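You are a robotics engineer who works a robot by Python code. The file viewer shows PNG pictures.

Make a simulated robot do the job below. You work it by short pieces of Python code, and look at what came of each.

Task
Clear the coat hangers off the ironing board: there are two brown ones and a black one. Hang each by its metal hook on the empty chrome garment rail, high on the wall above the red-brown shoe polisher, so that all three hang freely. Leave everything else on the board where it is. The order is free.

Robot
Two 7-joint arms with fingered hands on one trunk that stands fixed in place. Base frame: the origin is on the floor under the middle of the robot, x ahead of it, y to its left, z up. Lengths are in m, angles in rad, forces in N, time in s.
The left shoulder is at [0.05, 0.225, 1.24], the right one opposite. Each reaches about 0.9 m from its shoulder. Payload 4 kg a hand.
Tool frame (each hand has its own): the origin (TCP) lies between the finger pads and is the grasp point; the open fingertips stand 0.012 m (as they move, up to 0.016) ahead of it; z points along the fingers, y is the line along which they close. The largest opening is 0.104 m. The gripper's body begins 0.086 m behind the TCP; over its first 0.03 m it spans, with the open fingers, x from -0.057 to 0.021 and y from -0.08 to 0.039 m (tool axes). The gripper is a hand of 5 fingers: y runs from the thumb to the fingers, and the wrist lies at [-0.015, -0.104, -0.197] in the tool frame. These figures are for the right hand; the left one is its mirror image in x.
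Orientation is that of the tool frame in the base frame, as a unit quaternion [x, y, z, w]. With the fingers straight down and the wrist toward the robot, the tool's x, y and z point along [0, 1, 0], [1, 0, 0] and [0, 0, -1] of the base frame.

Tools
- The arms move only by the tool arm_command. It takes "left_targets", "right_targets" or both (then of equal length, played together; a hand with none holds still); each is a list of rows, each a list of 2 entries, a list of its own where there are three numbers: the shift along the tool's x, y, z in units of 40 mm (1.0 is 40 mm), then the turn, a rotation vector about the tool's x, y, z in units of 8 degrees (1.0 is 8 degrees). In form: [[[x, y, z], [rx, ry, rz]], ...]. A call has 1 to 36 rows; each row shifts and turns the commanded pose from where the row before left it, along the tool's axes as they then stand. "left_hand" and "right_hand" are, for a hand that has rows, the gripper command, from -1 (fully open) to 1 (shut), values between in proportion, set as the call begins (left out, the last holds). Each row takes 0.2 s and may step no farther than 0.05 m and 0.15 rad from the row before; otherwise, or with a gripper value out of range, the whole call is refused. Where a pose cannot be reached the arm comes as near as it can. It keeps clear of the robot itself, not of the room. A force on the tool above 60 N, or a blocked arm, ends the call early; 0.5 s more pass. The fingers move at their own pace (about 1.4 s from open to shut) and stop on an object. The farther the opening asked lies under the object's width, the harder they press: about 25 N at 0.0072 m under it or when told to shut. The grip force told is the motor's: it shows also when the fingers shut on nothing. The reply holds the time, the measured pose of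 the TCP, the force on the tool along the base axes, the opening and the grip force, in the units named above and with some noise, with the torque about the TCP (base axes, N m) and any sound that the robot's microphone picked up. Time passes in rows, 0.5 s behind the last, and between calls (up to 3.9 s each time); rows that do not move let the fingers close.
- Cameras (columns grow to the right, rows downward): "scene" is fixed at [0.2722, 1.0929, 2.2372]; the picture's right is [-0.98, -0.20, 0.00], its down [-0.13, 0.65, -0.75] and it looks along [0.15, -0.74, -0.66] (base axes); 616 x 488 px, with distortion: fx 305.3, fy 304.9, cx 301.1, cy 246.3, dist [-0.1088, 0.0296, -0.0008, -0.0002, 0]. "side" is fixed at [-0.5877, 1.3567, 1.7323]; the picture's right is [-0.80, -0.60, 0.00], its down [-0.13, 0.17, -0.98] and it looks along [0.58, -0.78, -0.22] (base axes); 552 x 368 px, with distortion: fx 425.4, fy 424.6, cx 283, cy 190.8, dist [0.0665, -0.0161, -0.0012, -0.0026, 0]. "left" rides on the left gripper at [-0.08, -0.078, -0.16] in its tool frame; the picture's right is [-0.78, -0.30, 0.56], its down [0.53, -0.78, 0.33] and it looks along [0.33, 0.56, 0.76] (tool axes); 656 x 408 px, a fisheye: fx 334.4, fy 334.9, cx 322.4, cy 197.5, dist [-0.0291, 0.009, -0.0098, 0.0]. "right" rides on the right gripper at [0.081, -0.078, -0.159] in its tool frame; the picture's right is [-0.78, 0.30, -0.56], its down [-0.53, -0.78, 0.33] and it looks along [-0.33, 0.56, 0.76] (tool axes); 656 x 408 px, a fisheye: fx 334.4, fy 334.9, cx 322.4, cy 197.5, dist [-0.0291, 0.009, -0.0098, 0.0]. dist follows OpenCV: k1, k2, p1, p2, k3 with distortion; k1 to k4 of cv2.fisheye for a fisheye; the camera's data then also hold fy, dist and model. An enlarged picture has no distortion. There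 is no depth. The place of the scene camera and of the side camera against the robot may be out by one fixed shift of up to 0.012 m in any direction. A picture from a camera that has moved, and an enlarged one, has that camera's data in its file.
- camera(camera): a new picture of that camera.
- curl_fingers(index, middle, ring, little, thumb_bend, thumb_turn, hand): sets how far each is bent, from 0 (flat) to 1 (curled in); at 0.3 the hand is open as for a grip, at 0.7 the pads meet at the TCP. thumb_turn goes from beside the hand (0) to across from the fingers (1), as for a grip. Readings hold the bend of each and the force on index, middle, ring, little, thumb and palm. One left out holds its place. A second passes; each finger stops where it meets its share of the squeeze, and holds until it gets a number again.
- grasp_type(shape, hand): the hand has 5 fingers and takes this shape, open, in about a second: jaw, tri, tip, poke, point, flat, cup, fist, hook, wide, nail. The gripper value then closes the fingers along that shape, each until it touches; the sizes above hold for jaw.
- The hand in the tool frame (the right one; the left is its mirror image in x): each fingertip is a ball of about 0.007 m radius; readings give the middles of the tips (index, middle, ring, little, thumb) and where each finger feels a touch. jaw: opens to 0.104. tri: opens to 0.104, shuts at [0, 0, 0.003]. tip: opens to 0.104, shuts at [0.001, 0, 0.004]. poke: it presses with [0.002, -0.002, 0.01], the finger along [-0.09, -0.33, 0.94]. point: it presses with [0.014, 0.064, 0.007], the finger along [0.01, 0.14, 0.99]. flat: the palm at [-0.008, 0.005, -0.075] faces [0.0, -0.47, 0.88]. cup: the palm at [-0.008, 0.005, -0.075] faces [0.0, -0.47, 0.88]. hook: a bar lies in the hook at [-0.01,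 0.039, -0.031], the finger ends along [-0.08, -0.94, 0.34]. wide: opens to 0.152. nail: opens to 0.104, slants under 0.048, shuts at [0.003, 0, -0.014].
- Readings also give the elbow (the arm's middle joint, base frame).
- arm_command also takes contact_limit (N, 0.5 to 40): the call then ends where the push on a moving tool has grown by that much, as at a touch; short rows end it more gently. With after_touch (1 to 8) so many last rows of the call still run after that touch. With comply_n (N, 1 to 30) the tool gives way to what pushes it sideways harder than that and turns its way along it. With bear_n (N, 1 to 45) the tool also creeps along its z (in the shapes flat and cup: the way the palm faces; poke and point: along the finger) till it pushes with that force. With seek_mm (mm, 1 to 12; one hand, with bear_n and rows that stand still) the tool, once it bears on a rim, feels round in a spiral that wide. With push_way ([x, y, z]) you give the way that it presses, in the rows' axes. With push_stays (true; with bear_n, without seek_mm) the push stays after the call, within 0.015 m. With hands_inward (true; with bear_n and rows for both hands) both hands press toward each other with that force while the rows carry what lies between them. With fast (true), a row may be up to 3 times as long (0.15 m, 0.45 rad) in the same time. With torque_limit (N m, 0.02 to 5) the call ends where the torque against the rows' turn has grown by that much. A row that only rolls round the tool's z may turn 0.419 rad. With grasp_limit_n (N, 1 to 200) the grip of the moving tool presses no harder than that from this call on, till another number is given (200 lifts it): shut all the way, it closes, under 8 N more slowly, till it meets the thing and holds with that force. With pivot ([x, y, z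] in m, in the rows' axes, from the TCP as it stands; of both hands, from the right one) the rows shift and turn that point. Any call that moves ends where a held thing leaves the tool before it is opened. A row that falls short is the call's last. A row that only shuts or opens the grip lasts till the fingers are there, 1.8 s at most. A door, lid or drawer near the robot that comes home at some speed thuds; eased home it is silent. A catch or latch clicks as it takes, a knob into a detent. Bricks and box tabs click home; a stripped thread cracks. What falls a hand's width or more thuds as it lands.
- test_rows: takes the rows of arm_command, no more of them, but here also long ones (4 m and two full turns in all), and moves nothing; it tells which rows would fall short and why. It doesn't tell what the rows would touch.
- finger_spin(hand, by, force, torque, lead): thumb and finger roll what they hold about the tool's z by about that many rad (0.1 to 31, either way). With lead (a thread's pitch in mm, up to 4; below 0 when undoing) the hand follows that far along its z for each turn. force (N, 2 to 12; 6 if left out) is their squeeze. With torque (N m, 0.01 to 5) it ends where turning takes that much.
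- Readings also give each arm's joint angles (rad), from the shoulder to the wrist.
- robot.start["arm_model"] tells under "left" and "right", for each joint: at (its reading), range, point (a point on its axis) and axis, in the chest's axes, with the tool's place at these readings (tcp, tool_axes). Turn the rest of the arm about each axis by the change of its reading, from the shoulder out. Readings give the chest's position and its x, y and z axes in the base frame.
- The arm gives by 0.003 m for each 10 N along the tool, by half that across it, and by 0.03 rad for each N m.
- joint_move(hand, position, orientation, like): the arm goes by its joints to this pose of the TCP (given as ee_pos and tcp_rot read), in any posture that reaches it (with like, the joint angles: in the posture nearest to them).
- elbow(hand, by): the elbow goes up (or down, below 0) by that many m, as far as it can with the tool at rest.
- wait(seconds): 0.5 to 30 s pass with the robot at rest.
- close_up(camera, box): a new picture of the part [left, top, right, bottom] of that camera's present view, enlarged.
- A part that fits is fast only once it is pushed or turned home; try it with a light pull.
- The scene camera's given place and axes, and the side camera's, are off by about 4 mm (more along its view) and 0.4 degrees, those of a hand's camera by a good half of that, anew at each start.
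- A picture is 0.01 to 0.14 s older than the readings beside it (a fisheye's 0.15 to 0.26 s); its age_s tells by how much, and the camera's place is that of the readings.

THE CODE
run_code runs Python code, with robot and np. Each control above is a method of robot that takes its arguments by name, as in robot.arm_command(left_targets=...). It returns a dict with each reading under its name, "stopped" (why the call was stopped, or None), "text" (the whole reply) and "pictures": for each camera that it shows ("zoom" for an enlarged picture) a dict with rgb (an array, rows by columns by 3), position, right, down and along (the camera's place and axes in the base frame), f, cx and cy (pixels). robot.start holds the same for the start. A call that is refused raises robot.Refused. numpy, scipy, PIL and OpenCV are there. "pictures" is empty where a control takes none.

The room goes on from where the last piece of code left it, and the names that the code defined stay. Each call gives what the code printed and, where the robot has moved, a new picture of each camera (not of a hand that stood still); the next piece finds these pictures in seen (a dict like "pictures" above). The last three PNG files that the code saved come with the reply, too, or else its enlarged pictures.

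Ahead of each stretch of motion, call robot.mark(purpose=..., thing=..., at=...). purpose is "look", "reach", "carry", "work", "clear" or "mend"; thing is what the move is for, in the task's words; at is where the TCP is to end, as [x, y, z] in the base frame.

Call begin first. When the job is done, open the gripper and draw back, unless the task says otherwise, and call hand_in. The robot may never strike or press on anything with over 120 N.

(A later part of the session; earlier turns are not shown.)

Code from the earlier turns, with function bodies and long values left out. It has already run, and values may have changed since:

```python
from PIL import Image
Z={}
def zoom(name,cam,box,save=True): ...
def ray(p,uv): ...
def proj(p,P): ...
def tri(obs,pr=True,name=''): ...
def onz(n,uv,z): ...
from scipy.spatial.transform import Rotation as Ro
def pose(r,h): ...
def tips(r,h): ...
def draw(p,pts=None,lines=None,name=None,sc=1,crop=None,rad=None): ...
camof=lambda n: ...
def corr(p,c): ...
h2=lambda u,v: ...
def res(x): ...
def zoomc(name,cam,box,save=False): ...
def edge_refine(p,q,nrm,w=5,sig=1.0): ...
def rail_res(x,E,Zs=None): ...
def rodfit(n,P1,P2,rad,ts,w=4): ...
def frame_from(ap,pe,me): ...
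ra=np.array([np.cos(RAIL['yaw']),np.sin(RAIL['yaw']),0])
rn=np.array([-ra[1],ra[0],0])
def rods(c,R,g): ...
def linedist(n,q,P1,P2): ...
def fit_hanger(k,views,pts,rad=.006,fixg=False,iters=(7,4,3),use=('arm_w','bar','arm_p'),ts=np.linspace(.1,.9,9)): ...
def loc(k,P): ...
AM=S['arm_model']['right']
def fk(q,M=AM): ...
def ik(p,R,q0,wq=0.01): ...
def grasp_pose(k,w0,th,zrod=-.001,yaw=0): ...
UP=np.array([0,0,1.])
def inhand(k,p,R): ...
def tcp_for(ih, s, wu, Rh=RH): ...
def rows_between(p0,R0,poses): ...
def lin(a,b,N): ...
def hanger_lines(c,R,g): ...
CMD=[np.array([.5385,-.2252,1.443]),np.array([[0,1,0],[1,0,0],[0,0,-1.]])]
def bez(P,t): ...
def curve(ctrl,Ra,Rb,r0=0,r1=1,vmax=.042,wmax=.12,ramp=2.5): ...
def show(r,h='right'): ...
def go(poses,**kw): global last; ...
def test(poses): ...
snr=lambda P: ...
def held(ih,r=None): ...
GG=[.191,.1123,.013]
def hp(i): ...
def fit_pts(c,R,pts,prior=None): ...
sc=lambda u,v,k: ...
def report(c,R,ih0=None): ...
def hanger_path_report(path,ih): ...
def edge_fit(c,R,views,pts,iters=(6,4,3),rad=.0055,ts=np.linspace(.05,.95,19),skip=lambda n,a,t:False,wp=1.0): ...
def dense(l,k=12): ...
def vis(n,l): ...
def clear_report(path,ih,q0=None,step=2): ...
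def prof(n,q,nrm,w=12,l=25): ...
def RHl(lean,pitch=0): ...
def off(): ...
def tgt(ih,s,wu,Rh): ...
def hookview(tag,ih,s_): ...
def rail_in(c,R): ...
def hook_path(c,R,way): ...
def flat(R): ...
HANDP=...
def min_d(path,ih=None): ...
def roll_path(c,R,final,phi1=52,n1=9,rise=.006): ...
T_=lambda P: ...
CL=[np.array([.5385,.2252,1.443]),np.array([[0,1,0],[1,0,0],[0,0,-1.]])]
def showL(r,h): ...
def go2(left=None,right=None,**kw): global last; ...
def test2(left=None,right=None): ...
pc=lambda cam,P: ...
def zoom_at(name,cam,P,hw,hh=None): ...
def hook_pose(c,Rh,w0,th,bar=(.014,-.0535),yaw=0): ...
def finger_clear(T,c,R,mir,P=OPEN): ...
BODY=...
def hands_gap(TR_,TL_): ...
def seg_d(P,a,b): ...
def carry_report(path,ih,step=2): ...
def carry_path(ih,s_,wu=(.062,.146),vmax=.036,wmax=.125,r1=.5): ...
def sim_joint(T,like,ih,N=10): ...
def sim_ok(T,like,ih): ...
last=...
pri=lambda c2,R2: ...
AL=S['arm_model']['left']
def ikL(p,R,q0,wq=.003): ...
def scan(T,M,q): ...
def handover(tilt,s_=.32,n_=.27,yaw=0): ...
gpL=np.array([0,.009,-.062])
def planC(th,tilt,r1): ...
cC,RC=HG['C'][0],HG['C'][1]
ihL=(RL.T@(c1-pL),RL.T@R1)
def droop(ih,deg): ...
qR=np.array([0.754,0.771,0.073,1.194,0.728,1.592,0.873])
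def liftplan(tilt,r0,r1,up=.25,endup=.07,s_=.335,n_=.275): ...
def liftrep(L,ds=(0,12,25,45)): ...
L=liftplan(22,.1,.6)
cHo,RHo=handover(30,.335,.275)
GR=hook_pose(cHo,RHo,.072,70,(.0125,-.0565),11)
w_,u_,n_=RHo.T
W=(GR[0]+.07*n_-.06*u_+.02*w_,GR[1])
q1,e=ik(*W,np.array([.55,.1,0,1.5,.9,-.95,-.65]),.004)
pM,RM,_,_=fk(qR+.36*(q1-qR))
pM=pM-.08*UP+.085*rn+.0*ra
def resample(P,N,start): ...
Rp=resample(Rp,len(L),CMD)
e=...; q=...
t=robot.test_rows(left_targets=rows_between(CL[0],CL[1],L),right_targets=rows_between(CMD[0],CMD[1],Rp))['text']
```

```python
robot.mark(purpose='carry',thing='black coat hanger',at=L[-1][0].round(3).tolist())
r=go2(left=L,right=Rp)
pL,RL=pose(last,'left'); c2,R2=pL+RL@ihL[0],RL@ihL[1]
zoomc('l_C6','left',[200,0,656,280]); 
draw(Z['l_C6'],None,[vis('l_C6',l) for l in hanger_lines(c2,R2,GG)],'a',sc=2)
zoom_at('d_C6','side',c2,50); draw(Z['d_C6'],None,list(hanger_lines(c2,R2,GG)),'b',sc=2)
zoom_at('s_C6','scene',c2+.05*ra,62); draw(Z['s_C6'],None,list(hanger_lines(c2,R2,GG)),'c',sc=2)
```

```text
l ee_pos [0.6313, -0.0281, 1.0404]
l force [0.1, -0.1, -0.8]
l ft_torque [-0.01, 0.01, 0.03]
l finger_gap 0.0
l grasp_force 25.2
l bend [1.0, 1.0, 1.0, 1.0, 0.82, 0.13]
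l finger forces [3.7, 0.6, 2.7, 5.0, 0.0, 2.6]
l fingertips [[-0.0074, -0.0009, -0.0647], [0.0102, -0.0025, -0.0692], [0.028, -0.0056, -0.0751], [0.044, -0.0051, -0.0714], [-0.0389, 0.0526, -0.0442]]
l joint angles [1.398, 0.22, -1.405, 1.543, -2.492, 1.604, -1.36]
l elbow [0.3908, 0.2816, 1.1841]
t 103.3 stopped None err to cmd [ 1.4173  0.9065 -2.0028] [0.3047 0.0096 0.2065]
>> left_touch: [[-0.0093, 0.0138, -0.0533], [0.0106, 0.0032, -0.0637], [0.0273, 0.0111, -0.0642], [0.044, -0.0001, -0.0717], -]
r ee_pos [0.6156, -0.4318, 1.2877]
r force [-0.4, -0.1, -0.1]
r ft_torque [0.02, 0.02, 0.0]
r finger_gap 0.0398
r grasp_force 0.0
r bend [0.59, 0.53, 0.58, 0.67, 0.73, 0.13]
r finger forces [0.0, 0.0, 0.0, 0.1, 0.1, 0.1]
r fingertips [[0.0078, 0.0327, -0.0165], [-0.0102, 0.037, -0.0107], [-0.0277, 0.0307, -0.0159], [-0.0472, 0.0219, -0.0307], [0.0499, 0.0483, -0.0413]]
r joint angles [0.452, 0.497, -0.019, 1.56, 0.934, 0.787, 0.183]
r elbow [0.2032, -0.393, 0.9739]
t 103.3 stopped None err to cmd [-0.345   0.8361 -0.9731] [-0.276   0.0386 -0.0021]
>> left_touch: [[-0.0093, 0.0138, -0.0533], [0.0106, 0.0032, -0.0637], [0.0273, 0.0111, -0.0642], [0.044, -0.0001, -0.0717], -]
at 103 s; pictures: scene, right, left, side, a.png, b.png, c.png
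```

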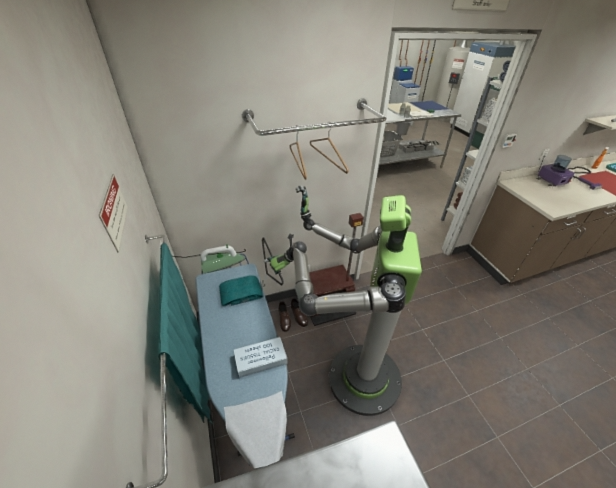

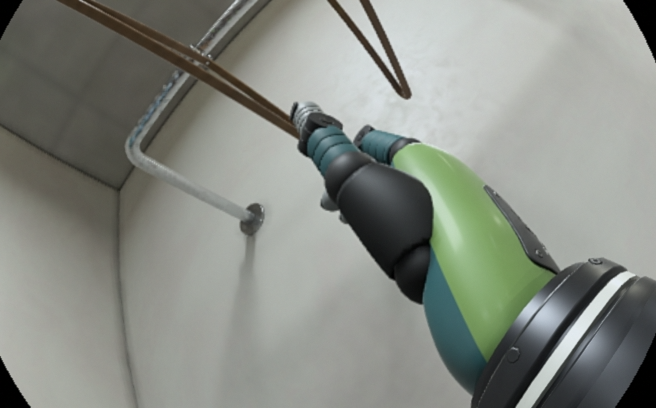

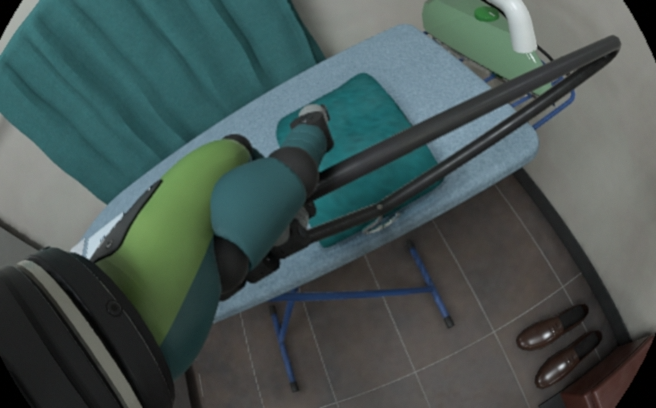

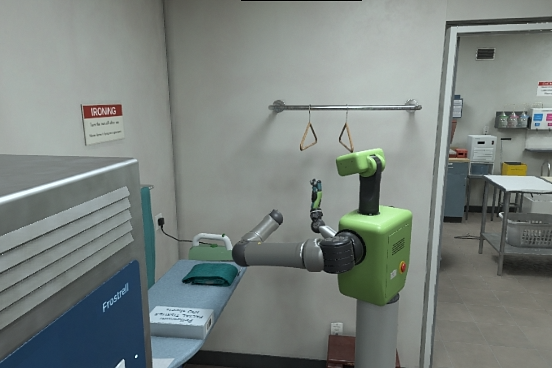

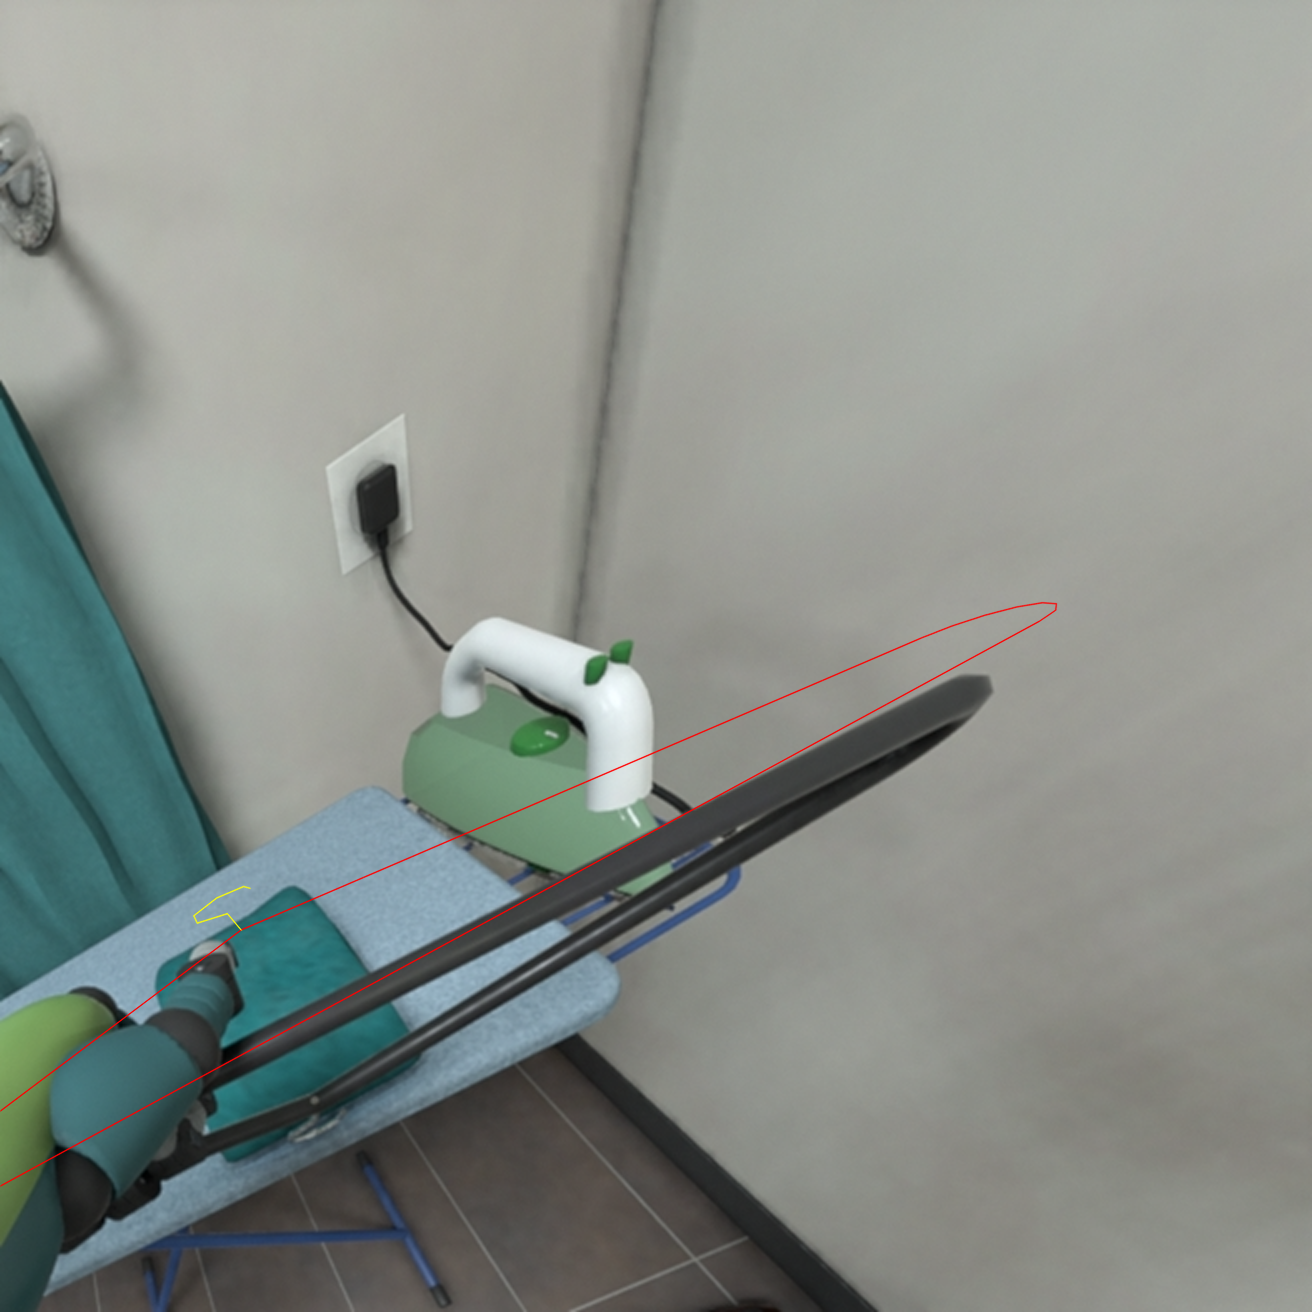

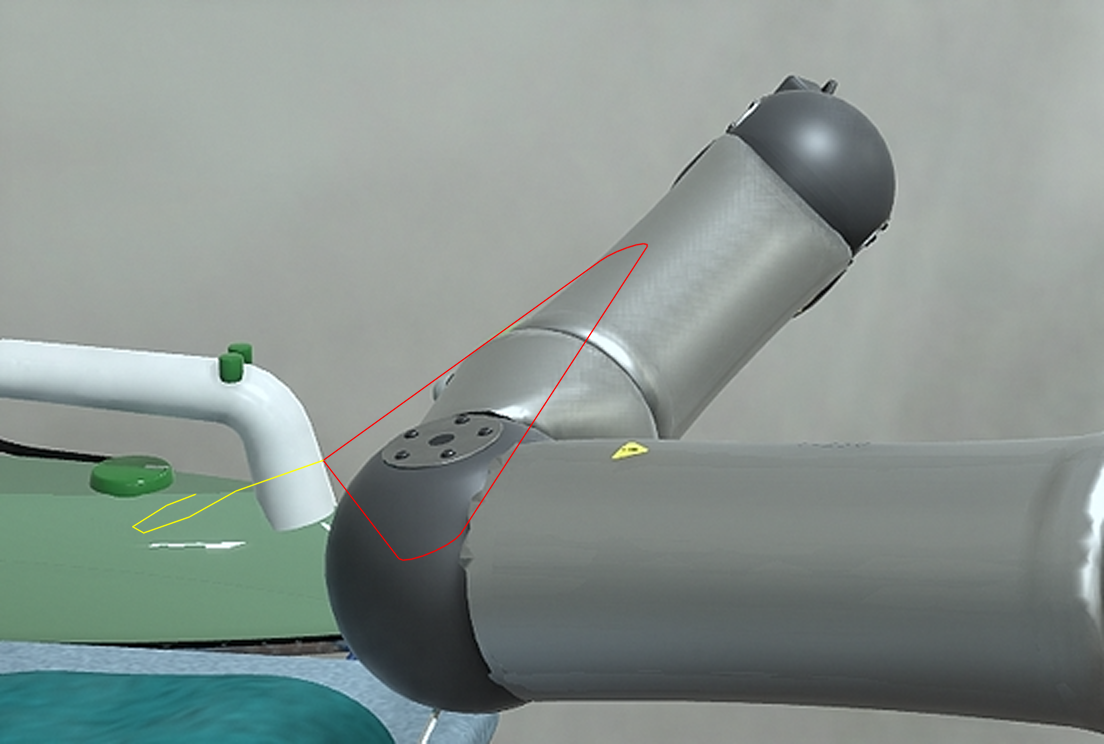

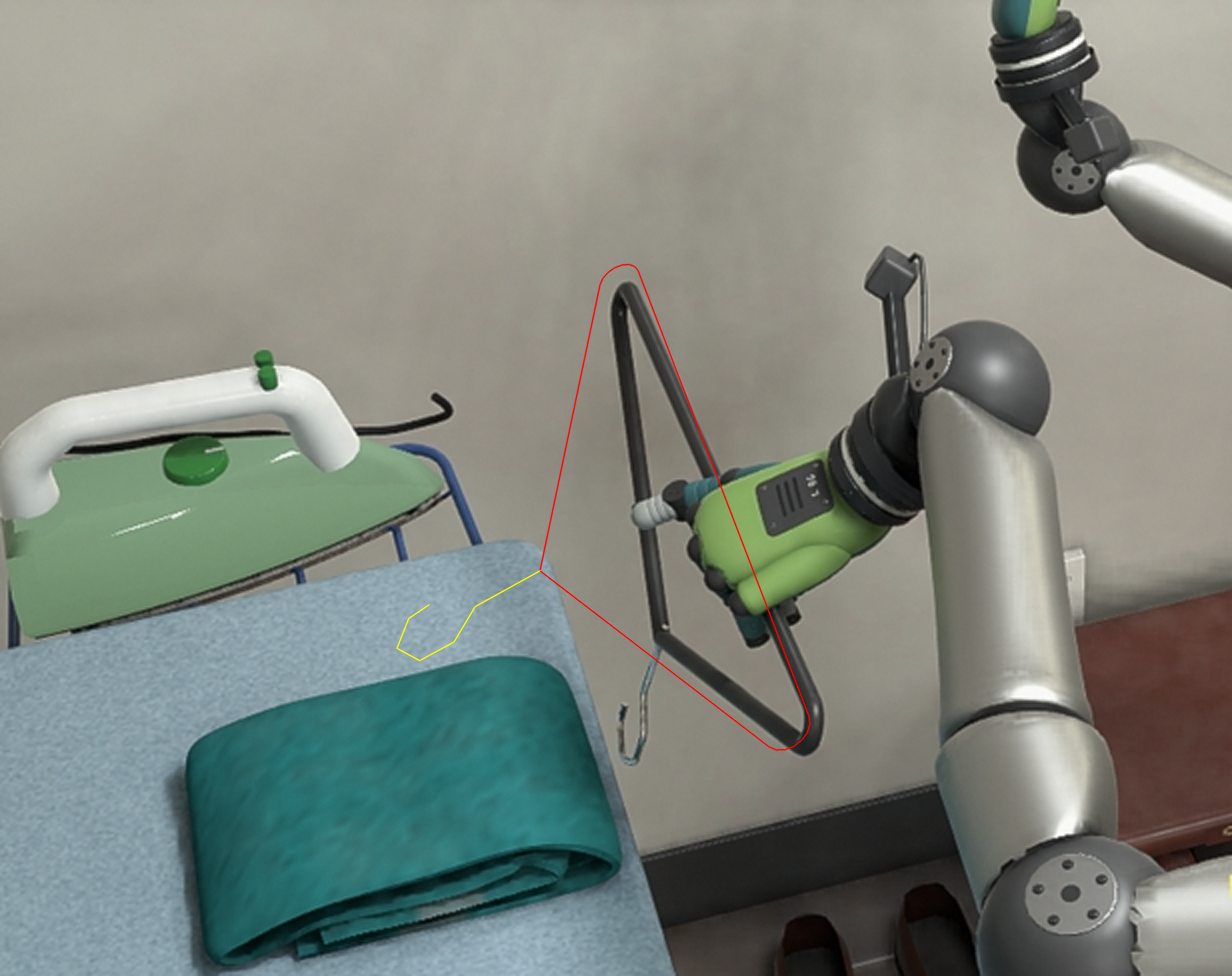

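```python
pts=[('s_C6',h2(*uv),i) for uv,i in [((661,637),0),((644,690),1),((640,740),2),((634,762),3),((624,756),4),((621,722),5),((623,706),6),((624,290),'m'),((807,745),'p')]]
pts+=[('l_C6',h2(*uv),i) for uv,i in [((316,1108),0),((968,695),'m')]]
c3,R3=fit_pts(c2,R2@Ro.from_rotvec([-.85,0,0]).as_matrix(),pts)
c3,R3=edge_fit(c3,R3,['s_C6','l_C6'],pts)
def repL(c,R):
    p,Rt=pose(last,'left'); ih=(Rt.T@(c-p),Rt.T@R); u=ih[1][:,1]
    t=-ih[0][0]/ih[1][0,0]
    print('bar middle snr',snr(c),'axes',(R.T@np.c_[ra,rn,UP]).round(3).tolist(),'T',np.degrees(np.arctan2(-R[2,1],R[:,1]@ra)).round(1),'th',np.degrees(np.arctan2(u[2],u[1])).round(1),'bar at x=0',(ih[0]+t*ih[1][:,0]).round(4),'w',round(t,4),'w axis',ih[1][:,0].round(3),'hook',snr(hanger_lines(c,R,GG)[1][4]))
    return ih
ihL2=repL(c3,R3); _=repL(c2,R2)
draw(Z['s_C6'],None,list(hanger_lines(c3,R3,GG)),'c',sc=2);draw(Z['l_C6'],None,[vis('l_C6',l) for l in hanger_lines(c3,R3,GG)],'a',sc=2)
zoom_at('s_box','scene',cC,62); Image.fromarray(np.hstack([Z['s_box']['rgb'],Z['s_C5']['rgb']])).save('b.png')
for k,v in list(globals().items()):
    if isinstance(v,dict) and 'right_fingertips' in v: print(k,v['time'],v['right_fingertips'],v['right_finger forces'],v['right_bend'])
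for k,v in list(globals().items()):
    if k.startswith('ih') and isinstance(v,tuple):
        u=v[1][:,1]; t=-v[0][0]/v[1][0,0]; print(k,'th',np.degrees(np.arctan2(u[2],u[1])).round(1),'bar',(v[0]+t*v[1][:,0]).round(4),round(t,3),v[1][:,0].round(3))
```

```text
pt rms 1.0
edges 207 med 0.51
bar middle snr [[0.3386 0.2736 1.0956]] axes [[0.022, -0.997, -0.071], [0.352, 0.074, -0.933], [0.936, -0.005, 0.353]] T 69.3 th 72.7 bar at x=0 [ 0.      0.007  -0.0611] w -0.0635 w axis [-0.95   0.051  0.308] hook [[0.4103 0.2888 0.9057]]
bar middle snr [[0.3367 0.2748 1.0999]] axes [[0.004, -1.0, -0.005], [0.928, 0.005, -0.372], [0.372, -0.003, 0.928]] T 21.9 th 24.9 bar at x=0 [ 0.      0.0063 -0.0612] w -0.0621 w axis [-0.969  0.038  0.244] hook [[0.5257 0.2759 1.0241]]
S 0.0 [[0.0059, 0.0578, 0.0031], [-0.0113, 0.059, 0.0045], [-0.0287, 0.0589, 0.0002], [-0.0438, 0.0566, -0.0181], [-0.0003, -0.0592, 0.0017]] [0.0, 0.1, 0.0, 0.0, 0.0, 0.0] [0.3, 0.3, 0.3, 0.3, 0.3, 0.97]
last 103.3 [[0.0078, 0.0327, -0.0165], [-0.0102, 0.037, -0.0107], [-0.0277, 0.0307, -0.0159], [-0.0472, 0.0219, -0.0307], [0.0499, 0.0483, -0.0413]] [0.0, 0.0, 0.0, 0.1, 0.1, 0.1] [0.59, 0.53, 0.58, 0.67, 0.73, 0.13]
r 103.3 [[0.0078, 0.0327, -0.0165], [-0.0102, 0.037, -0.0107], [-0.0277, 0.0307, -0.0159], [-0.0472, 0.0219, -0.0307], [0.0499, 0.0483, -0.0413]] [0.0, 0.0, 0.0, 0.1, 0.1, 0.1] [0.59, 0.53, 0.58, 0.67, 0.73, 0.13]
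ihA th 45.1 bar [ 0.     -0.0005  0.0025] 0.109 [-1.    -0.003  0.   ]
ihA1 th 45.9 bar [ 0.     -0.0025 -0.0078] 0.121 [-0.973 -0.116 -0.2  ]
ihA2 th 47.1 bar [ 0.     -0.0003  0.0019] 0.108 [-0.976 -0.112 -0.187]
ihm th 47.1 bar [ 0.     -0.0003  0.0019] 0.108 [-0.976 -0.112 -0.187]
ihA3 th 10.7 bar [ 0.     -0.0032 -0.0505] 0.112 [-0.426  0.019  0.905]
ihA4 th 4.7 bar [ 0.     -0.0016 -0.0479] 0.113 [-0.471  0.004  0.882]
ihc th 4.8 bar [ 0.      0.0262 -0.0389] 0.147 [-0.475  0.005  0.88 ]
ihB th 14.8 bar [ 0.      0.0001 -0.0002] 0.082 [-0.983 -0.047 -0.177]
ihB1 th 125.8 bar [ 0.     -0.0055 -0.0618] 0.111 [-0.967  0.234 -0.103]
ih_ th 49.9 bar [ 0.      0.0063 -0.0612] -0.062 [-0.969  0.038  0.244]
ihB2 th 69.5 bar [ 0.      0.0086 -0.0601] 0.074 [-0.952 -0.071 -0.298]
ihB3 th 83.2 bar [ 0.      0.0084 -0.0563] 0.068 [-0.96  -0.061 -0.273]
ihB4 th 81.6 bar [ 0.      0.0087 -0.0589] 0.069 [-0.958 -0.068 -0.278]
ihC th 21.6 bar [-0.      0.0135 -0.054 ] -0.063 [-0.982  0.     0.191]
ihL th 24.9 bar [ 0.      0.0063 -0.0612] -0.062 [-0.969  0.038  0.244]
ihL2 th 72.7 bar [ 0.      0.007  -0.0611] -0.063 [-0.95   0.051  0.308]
at 103 s; pictures: c.png, a.png, b.png
```

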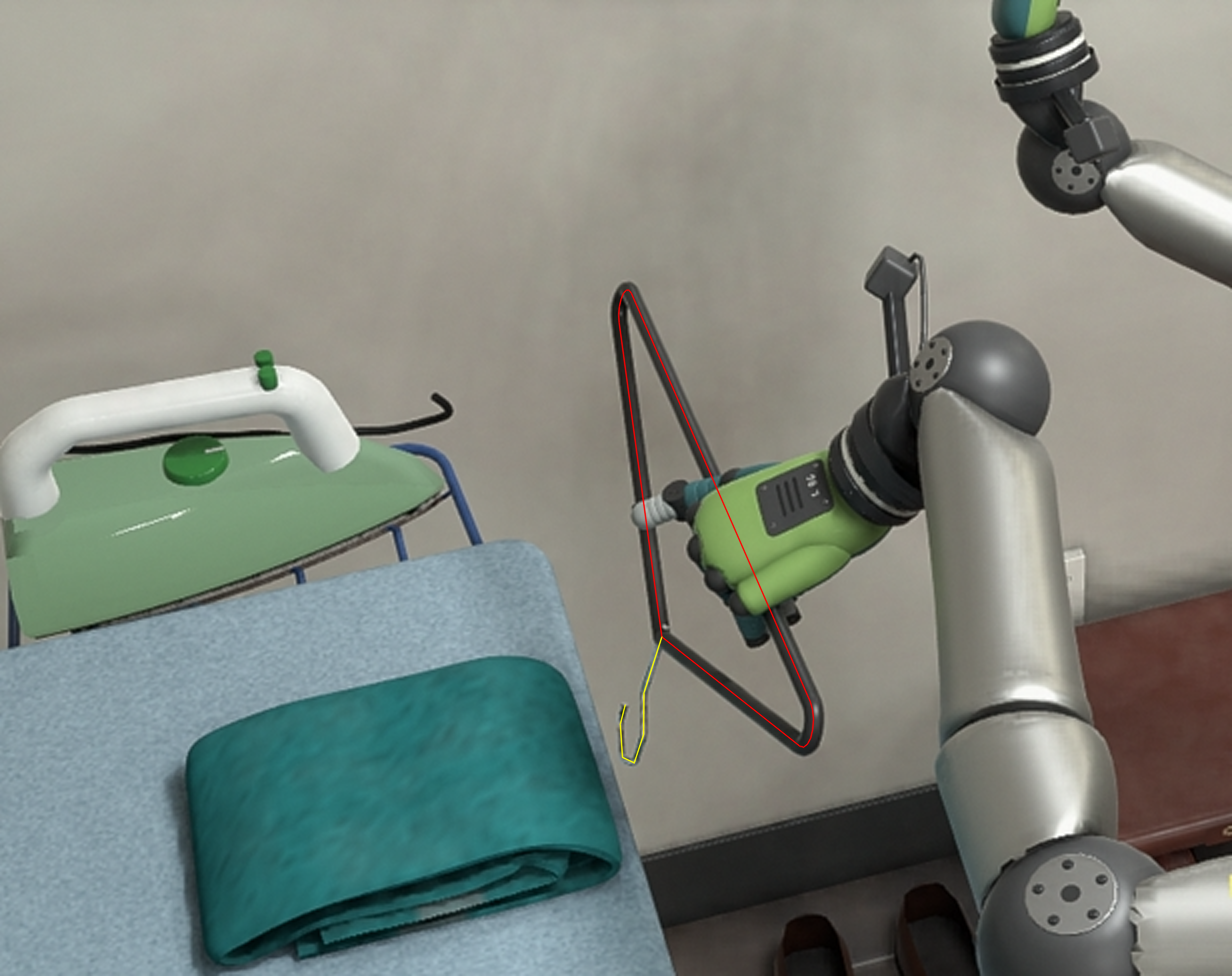

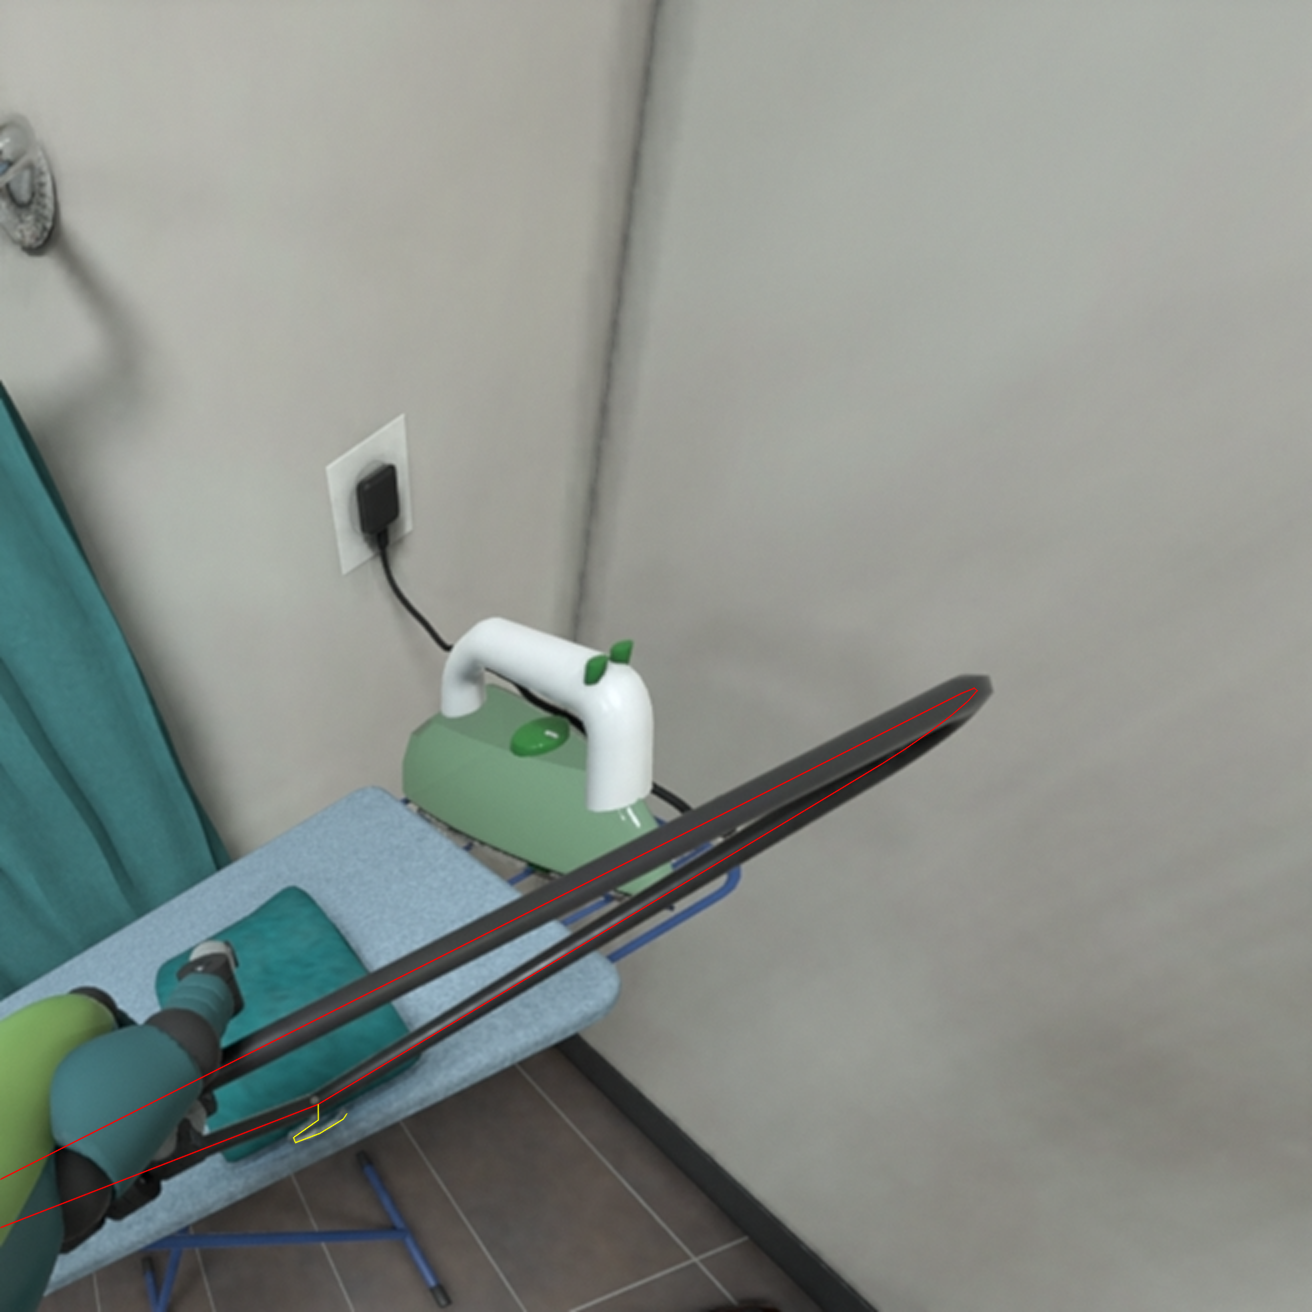

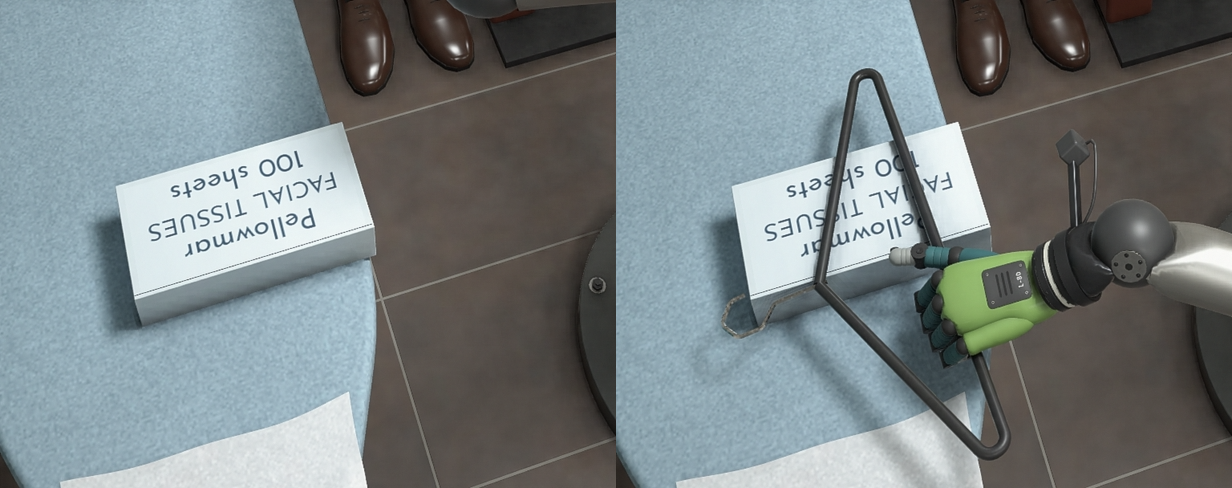

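```python
def TLfor(T,s_=.335,n_=.275,dz=0,yaw=0):
    cH,RH_=handover(T,s_,n_,yaw); cH=cH+dz*UP; R=RH_@ihL2[1].T
    return (cH-R@ihL2[0],R),cH,RH_
def swing(TL,up=.035):
    a=CL[0]+CL[1]@gpL; e=TL[0]+TL[1]@gpL
    return [(p-R_@gpL,R_) for p,R_ in curve([a,a+1.6*up*UP-.01*ra,np.r_[e[:2],a[2]+up],e],CL[1],TL[1],.1,.8,vmax=.02,wmax=.08,ramp=2)]
for T in (15,25,35,45):
    TL,cH,RH_=TLfor(T,dz=.012); print('T',T); test2(left=swing(TL))
    for th in (35,40,45,50):
        for w0 in (.064,.072):
            GR=hook_pose(cH,RH_,w0,th,(.0125,-.0565),12)
            if T==25: print('  ',th,w0,hands_gap(GR,TL),finger_clear(GR,cH,RH_,1))
```

```text
T 15
19 ['every row is in reach']
T 25
16 ['every row is in reach']
   35 0.064 (0.019, 0, 0) [31. 27. 26. 27. 26. 11.  9. 13. 30. 15.  9. 13. 24. 10. 12.]
   35 0.072 (0.024, 0, 0) [31. 24. 24. 24. 22.  8.  7. 10. 28. 12.  6.  9. 24. 10. 12.]
   40 0.064 (0.016, 0, 0) [31. 23. 22. 24. 25.  9.  6. 11. 34. 18. 12. 14. 24. 10. 12.]
   40 0.072 (0.023, 0, 0) [31. 20. 20. 21. 22.  6.  3.  8. 31. 16.  9. 11. 24. 10. 12.]
   45 0.064 (0.014, 0, 0) [31. 19. 18. 21. 25.  8.  4.  9. 38. 23. 15. 16. 24. 10. 12.]
   45 0.072 (0.021, 0, 0) [30. 16. 16. 18. 22.  5.  1.  6. 35. 20. 13. 13. 24. 10. 12.]
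   50 0.064 (0.012, 0, 0) [31. 16. 15. 18. 27.  9.  4.  8. 39. 27. 19. 18. 24. 10. 12.]
   50 0.072 (0.019, 0, 0) [28. 13. 12. 15. 23.  6.  1.  5. 39. 25. 17. 15. 24. 10. 12.]
T 35
13 ['every row is in reach']
T 45
10 ['every row is in reach']
at 103 s; pictures: scene, side
```

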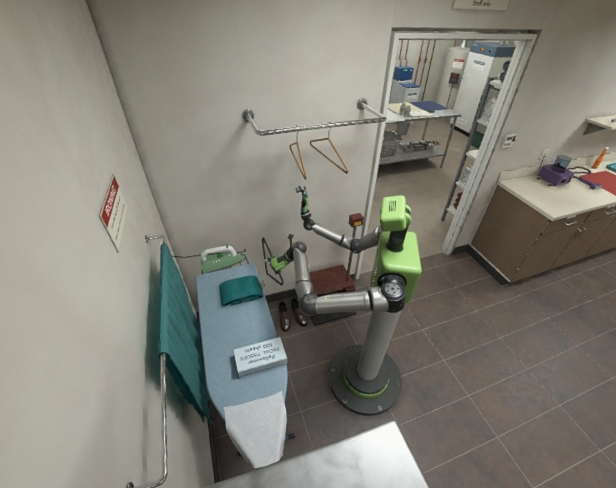

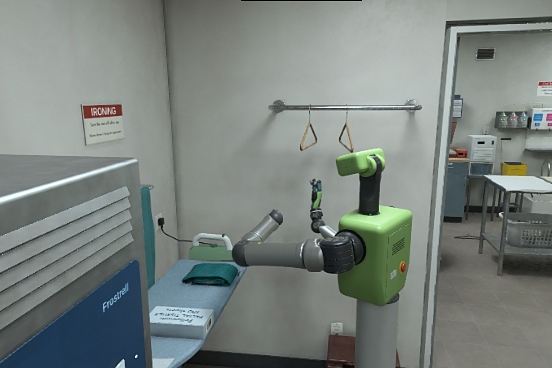

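```python
qL=np.array(last['left_joint angles']); qRn=np.array(last['right_joint angles'])
def armpts(q,M,mir):
    p,R,J,_=fk(q,M); P=[];r=[]
    for a,b,rad in((J[1],J[3],.05),(J[3],J[5],.045)):
        for t in np.linspace(0,1,12): P.append(a+(b-a)*t); r.append(rad)
    for a,rad in BODY: P.append(p+R@(np.array(a)*[mir,1,1])); r.append(rad)
    return np.array(P),np.array(r)
def armgap(qr,ql,skip=True):
    A,ra_=armpts(qr,AM,1);B,rb=armpts(ql,AL,-1); D=np.linalg.norm(A[:,None]-B[None],axis=2)-ra_[:,None]-rb[None]
    if skip: D[24:28,24:28]=9
    i,j=np.unravel_index(D.argmin(),D.shape); return round(float(D.min()),3),int(i),int(j)
for T in (12,18,25):
    TL,cH,RH_=TLfor(T,dz=.0)
    ql=qL.copy()
    for p,R in swing(TL): ql,e=ikL(p,R,ql)
    J=fk(ql,AL)[2]; print('T',T,'left',ql.round(2),round(e,3),'wrist',snr(J[5])[0].round(2),'elb',snr(J[3])[0].round(2))
    for th in (36,42):
        GR=hook_pose(cH,RH_,.066,th,(.0125,-.0565),13)
        for like in ([.55,.1,0,1.5,.9,-.95,-.65],[.8,.55,-.7,1.5,1.1,-.9,0],[1.3,.75,-1.5,1.5,1.3,-.6,.5]):
            q,e=ik(*GR,np.array(like),.003); J=fk(q)[2]
            print('   th',th,q.round(2),round(e,3),'wrist',snr(J[5])[0].round(2),'elb',snr(J[3])[0].round(2),armgap(q,ql))
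```

```text
T 12 left [ 1.54 -0.2  -2.56  1.3  -2.85  1.69 -0.53] 0.05 wrist [0.17 0.39 0.95] elb [0.21 0.59 1.21]
   th 36 [ 0.56  0.09 -0.05  1.37  0.79 -1.07 -0.5 ] 0.0 wrist [0.17 0.16 1.05] elb [-0.11  0.31  0.96] (0.044, 28, 28)
   th 36 [ 0.73  0.5  -0.68  1.37  1.12 -0.68 -0.15] 0.0 wrist [0.17 0.16 1.05] elb [-0.15  0.19  1.02] (0.044, 28, 28)
   th 36 [ 1.19  0.7  -1.51  1.37  1.38 -0.25  0.17] 0.0 wrist [0.17 0.16 1.05] elb [-0.14  0.12  1.14] (0.044, 28, 28)
   th 42 [ 0.53  0.07 -0.02  1.37  0.87 -0.98 -0.6 ] 0.0 wrist [0.17 0.16 1.04] elb [-0.11  0.32  0.95] (0.03, 28, 28)
   th 42 [ 0.68  0.49 -0.66  1.37  1.19 -0.57 -0.26] 0.0 wrist [0.17 0.16 1.04] elb [-0.16  0.19  1.01] (0.03, 28, 28)
   th 42 [ 1.24  0.7  -1.64  1.37  1.25 -0.05  0.34] 0.0 wrist [0.17 0.16 1.04] elb [-0.14  0.12  1.15] (0.03, 28, 28)
T 18 left [ 1.61 -0.15 -2.51  1.4  -2.85  1.64 -0.53] 0.0 wrist [0.17 0.4  0.98] elb [0.22 0.6  1.24]
   th 36 [ 0.62  0.1  -0.08  1.39  0.72 -1.2  -0.38] 0.0 wrist [0.18 0.16 1.09] elb [-0.09  0.3   0.97] (0.054, 28, 28)
   th 36 [ 0.8   0.51 -0.7   1.39  1.08 -0.83 -0.04] 0.0 wrist [0.18 0.16 1.09] elb [-0.14  0.18  1.03] (0.054, 28, 28)
   th 36 [ 1.24  0.7  -1.48  1.39  1.39 -0.42  0.2 ] 0.0 wrist [0.18 0.16 1.09] elb [-0.14  0.12  1.15] (0.054, 28, 28)
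   th 42 [ 0.58  0.09 -0.05  1.4   0.78 -1.11 -0.46] 0.0 wrist [0.17 0.16 1.07] elb [-0.1   0.3   0.96] (0.04, 28, 28)
   th 42 [ 0.75  0.51 -0.68  1.4   1.11 -0.72 -0.1 ] 0.0 wrist [0.17 0.16 1.07] elb [-0.15  0.18  1.02] (0.04, 28, 28)
   th 42 [ 1.22  0.72 -1.5   1.4   1.35 -0.28  0.21] 0.0 wrist [0.17 0.16 1.07] elb [-0.15  0.12  1.15] (0.04, 28, 28)
T 25 left [ 1.65 -0.05 -2.36  1.5  -2.85  1.59 -0.62] 0.0 wrist [0.17 0.4  1.02] elb [0.24 0.63 1.25]
   th 36 [ 0.71  0.11 -0.11  1.39  0.67 -1.35 -0.27] 0.0 wrist [0.19 0.16 1.13] elb [-0.08  0.28  0.99] (0.054, 28, 28)
   th 36 [ 0.89  0.51 -0.73  1.39  1.08 -1.    0.05] 0.0 wrist [0.19 0.16 1.13] elb [-0.13  0.17  1.05] (0.054, 28, 28)
   th 36 [ 1.31  0.69 -1.47  1.39  1.44 -0.61  0.22] 0.0 wrist [0.19 0.16 1.13] elb [-0.13  0.12  1.17] (0.054, 28, 28)
   th 42 [ 0.66  0.11 -0.08  1.42  0.7  -1.26 -0.33] 0.0 wrist [0.18 0.16 1.12] elb [-0.09  0.29  0.98] (0.04, 28, 28)
   th 42 [ 0.84  0.52 -0.7   1.42  1.08 -0.89  0.01] 0.0 wrist [0.18 0.16 1.12] elb [-0.14  0.17  1.04] (0.04, 28, 28)
   th 42 [ 1.28  0.71 -1.47  1.42  1.4  -0.48  0.23] 0.0 wrist [0.18 0.16 1.12] elb [-0.14  0.12  1.16] (0.04, 28, 28)
at 103 s; pictures: none, as the robot has not moved
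```

```python
TL,cH,RH_=TLfor(25,.32,.275,dz=.12); print(snr(cH))
a=CL[0]+CL[1]@gpL; e=TL[0]+TL[1]@gpL
SW=[(p-R_@gpL,R_) for p,R_ in curve([a,a+.04*UP-.02*ra,e-.004*UP,e],CL[1],TL[1],.12,1,vmax=.016,wmax=.085,ramp=2)]
for p,R in SW: print(snr(p+R@ihL2[0])[0].round(3),snr(hanger_lines(p+R@ihL2[0],R@ihL2[1],GG)[1][4])[0].round(3))
test2(left=SW)
ql=qL.copy()
for p,R in SW: ql,e_=ikL(p,R,ql)
GR=hook_pose(cH,RH_,.066,38,(.0125,-.0565),13)
for like in ([.55,.1,0,1.5,.9,-.95,-.65],[.8,.55,-.7,1.5,1.1,-.9,0]):
    q,e_=ik(*GR,np.array(like),.003); J=fk(q)[2]
    print(q.round(2),round(e_,3),'wrist',snr(J[5])[0].round(2),'elb',snr(J[3])[0].round(2),armgap(q,ql),ql.round(2))
```

```text
[[0.32   0.275  1.1425]]
[0.335 0.274 1.101] [0.406 0.288 0.911]
[0.33  0.274 1.112] [0.401 0.288 0.922]
[0.325 0.274 1.122] [0.408 0.287 0.936]
[0.323 0.274 1.128] [0.421 0.286 0.949]
[0.322 0.274 1.131] [0.435 0.284 0.962]
[0.321 0.274 1.134] [0.449 0.282 0.976]
[0.321 0.275 1.136] [0.463 0.281 0.99 ]
[0.32  0.275 1.138] [0.475 0.279 1.005]
[0.32  0.275 1.139] [0.486 0.278 1.021]
[0.32  0.275 1.14 ] [0.496 0.276 1.038]
[0.32  0.275 1.142] [0.503 0.275 1.052]
[0.32  0.275 1.143] [0.505 0.275 1.056]
12 ['every row is in reach']
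[ 0.86  0.14 -0.11  1.52  0.71 -1.55 -0.13] 0.0 wrist [0.18 0.16 1.25] elb [-0.05  0.26  1.03] (0.049, 28, 28) [ 1.77  0.1  -2.08  1.69 -2.85  1.67 -0.89]
[ 1.04  0.56 -0.68  1.52  1.13 -1.17  0.16] 0.0 wrist [0.18 0.16 1.25] elb [-0.12  0.15  1.1 ] (0.049, 28, 28) [ 1.77  0.1  -2.08  1.69 -2.85  1.67 -0.89]
at 103 s; pictures: scene, side
```

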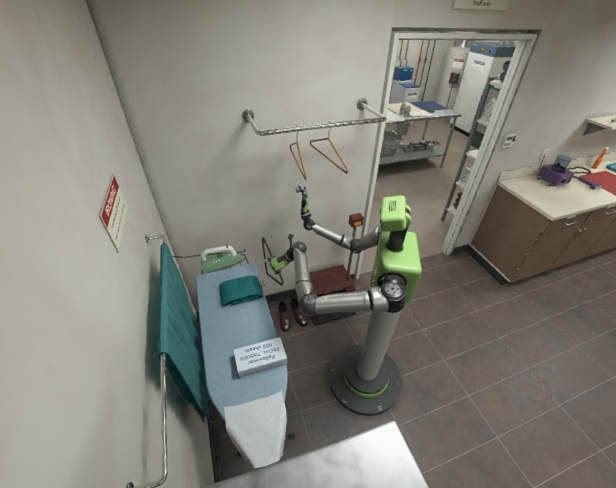

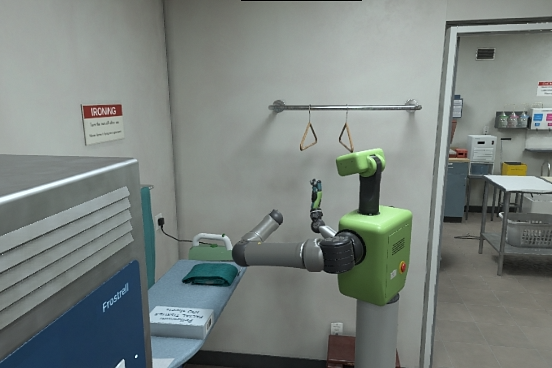

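```python
robot.mark(purpose='carry',thing='black coat hanger',at=SW[-1][0].round(3).tolist())
r=go2(left=SW)
pL,RL=pose(last,'left'); c4,R4=pL+RL@ihL2[0],RL@ihL2[1]
zoomc('l_C7','left',[200,0,656,280]); 
draw(Z['l_C7'],None,[vis('l_C7',l) for l in hanger_lines(c4,R4,GG)],'a',sc=2)
zoom_at('d_C7','side',c4,50); draw(Z['d_C7'],None,list(hanger_lines(c4,R4,GG)),'b',sc=2)
zoom_at('s_C7','scene',c4+.05*ra,62); draw(Z['s_C7'],None,list(hanger_lines(c4,R4,GG)),'c',sc=2)
```

```text
l ee_pos [0.6575, -0.019, 1.0967]
l force [-0.7, 0.2, -0.3]
l ft_torque [0.01, 0.01, -0.01]
l finger_gap 0.0
l grasp_force 25.0
l bend [1.0, 1.0, 1.0, 1.0, 0.82, 0.13]
l finger forces [3.7, 0.7, 2.5, 5.0, 0.0, 2.7]
l fingertips [[-0.0074, -0.0009, -0.0647], [0.0102, -0.0025, -0.0692], [0.028, -0.0056, -0.0751], [0.044, -0.0051, -0.0714], [-0.0389, 0.0526, -0.0442]]
l joint angles [1.754, 0.098, -2.07, 1.672, -2.869, 1.679, -0.906]
l elbow [0.3951, 0.239, 1.2947]
t 105.9 stopped None err to cmd [ 3.5969 -0.4514 -1.3774] [ 0.3425 -0.4131  0.3959]
>> left_touch: [[-0.0079, 0.0022, -0.0581], [0.0107, 0.002, -0.0646], [0.0266, 0.0114, -0.064], [0.0438, -0.0002, -0.0713], -]
at 106 s; pictures: scene, left, side, a.png, b.png, c.png
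```

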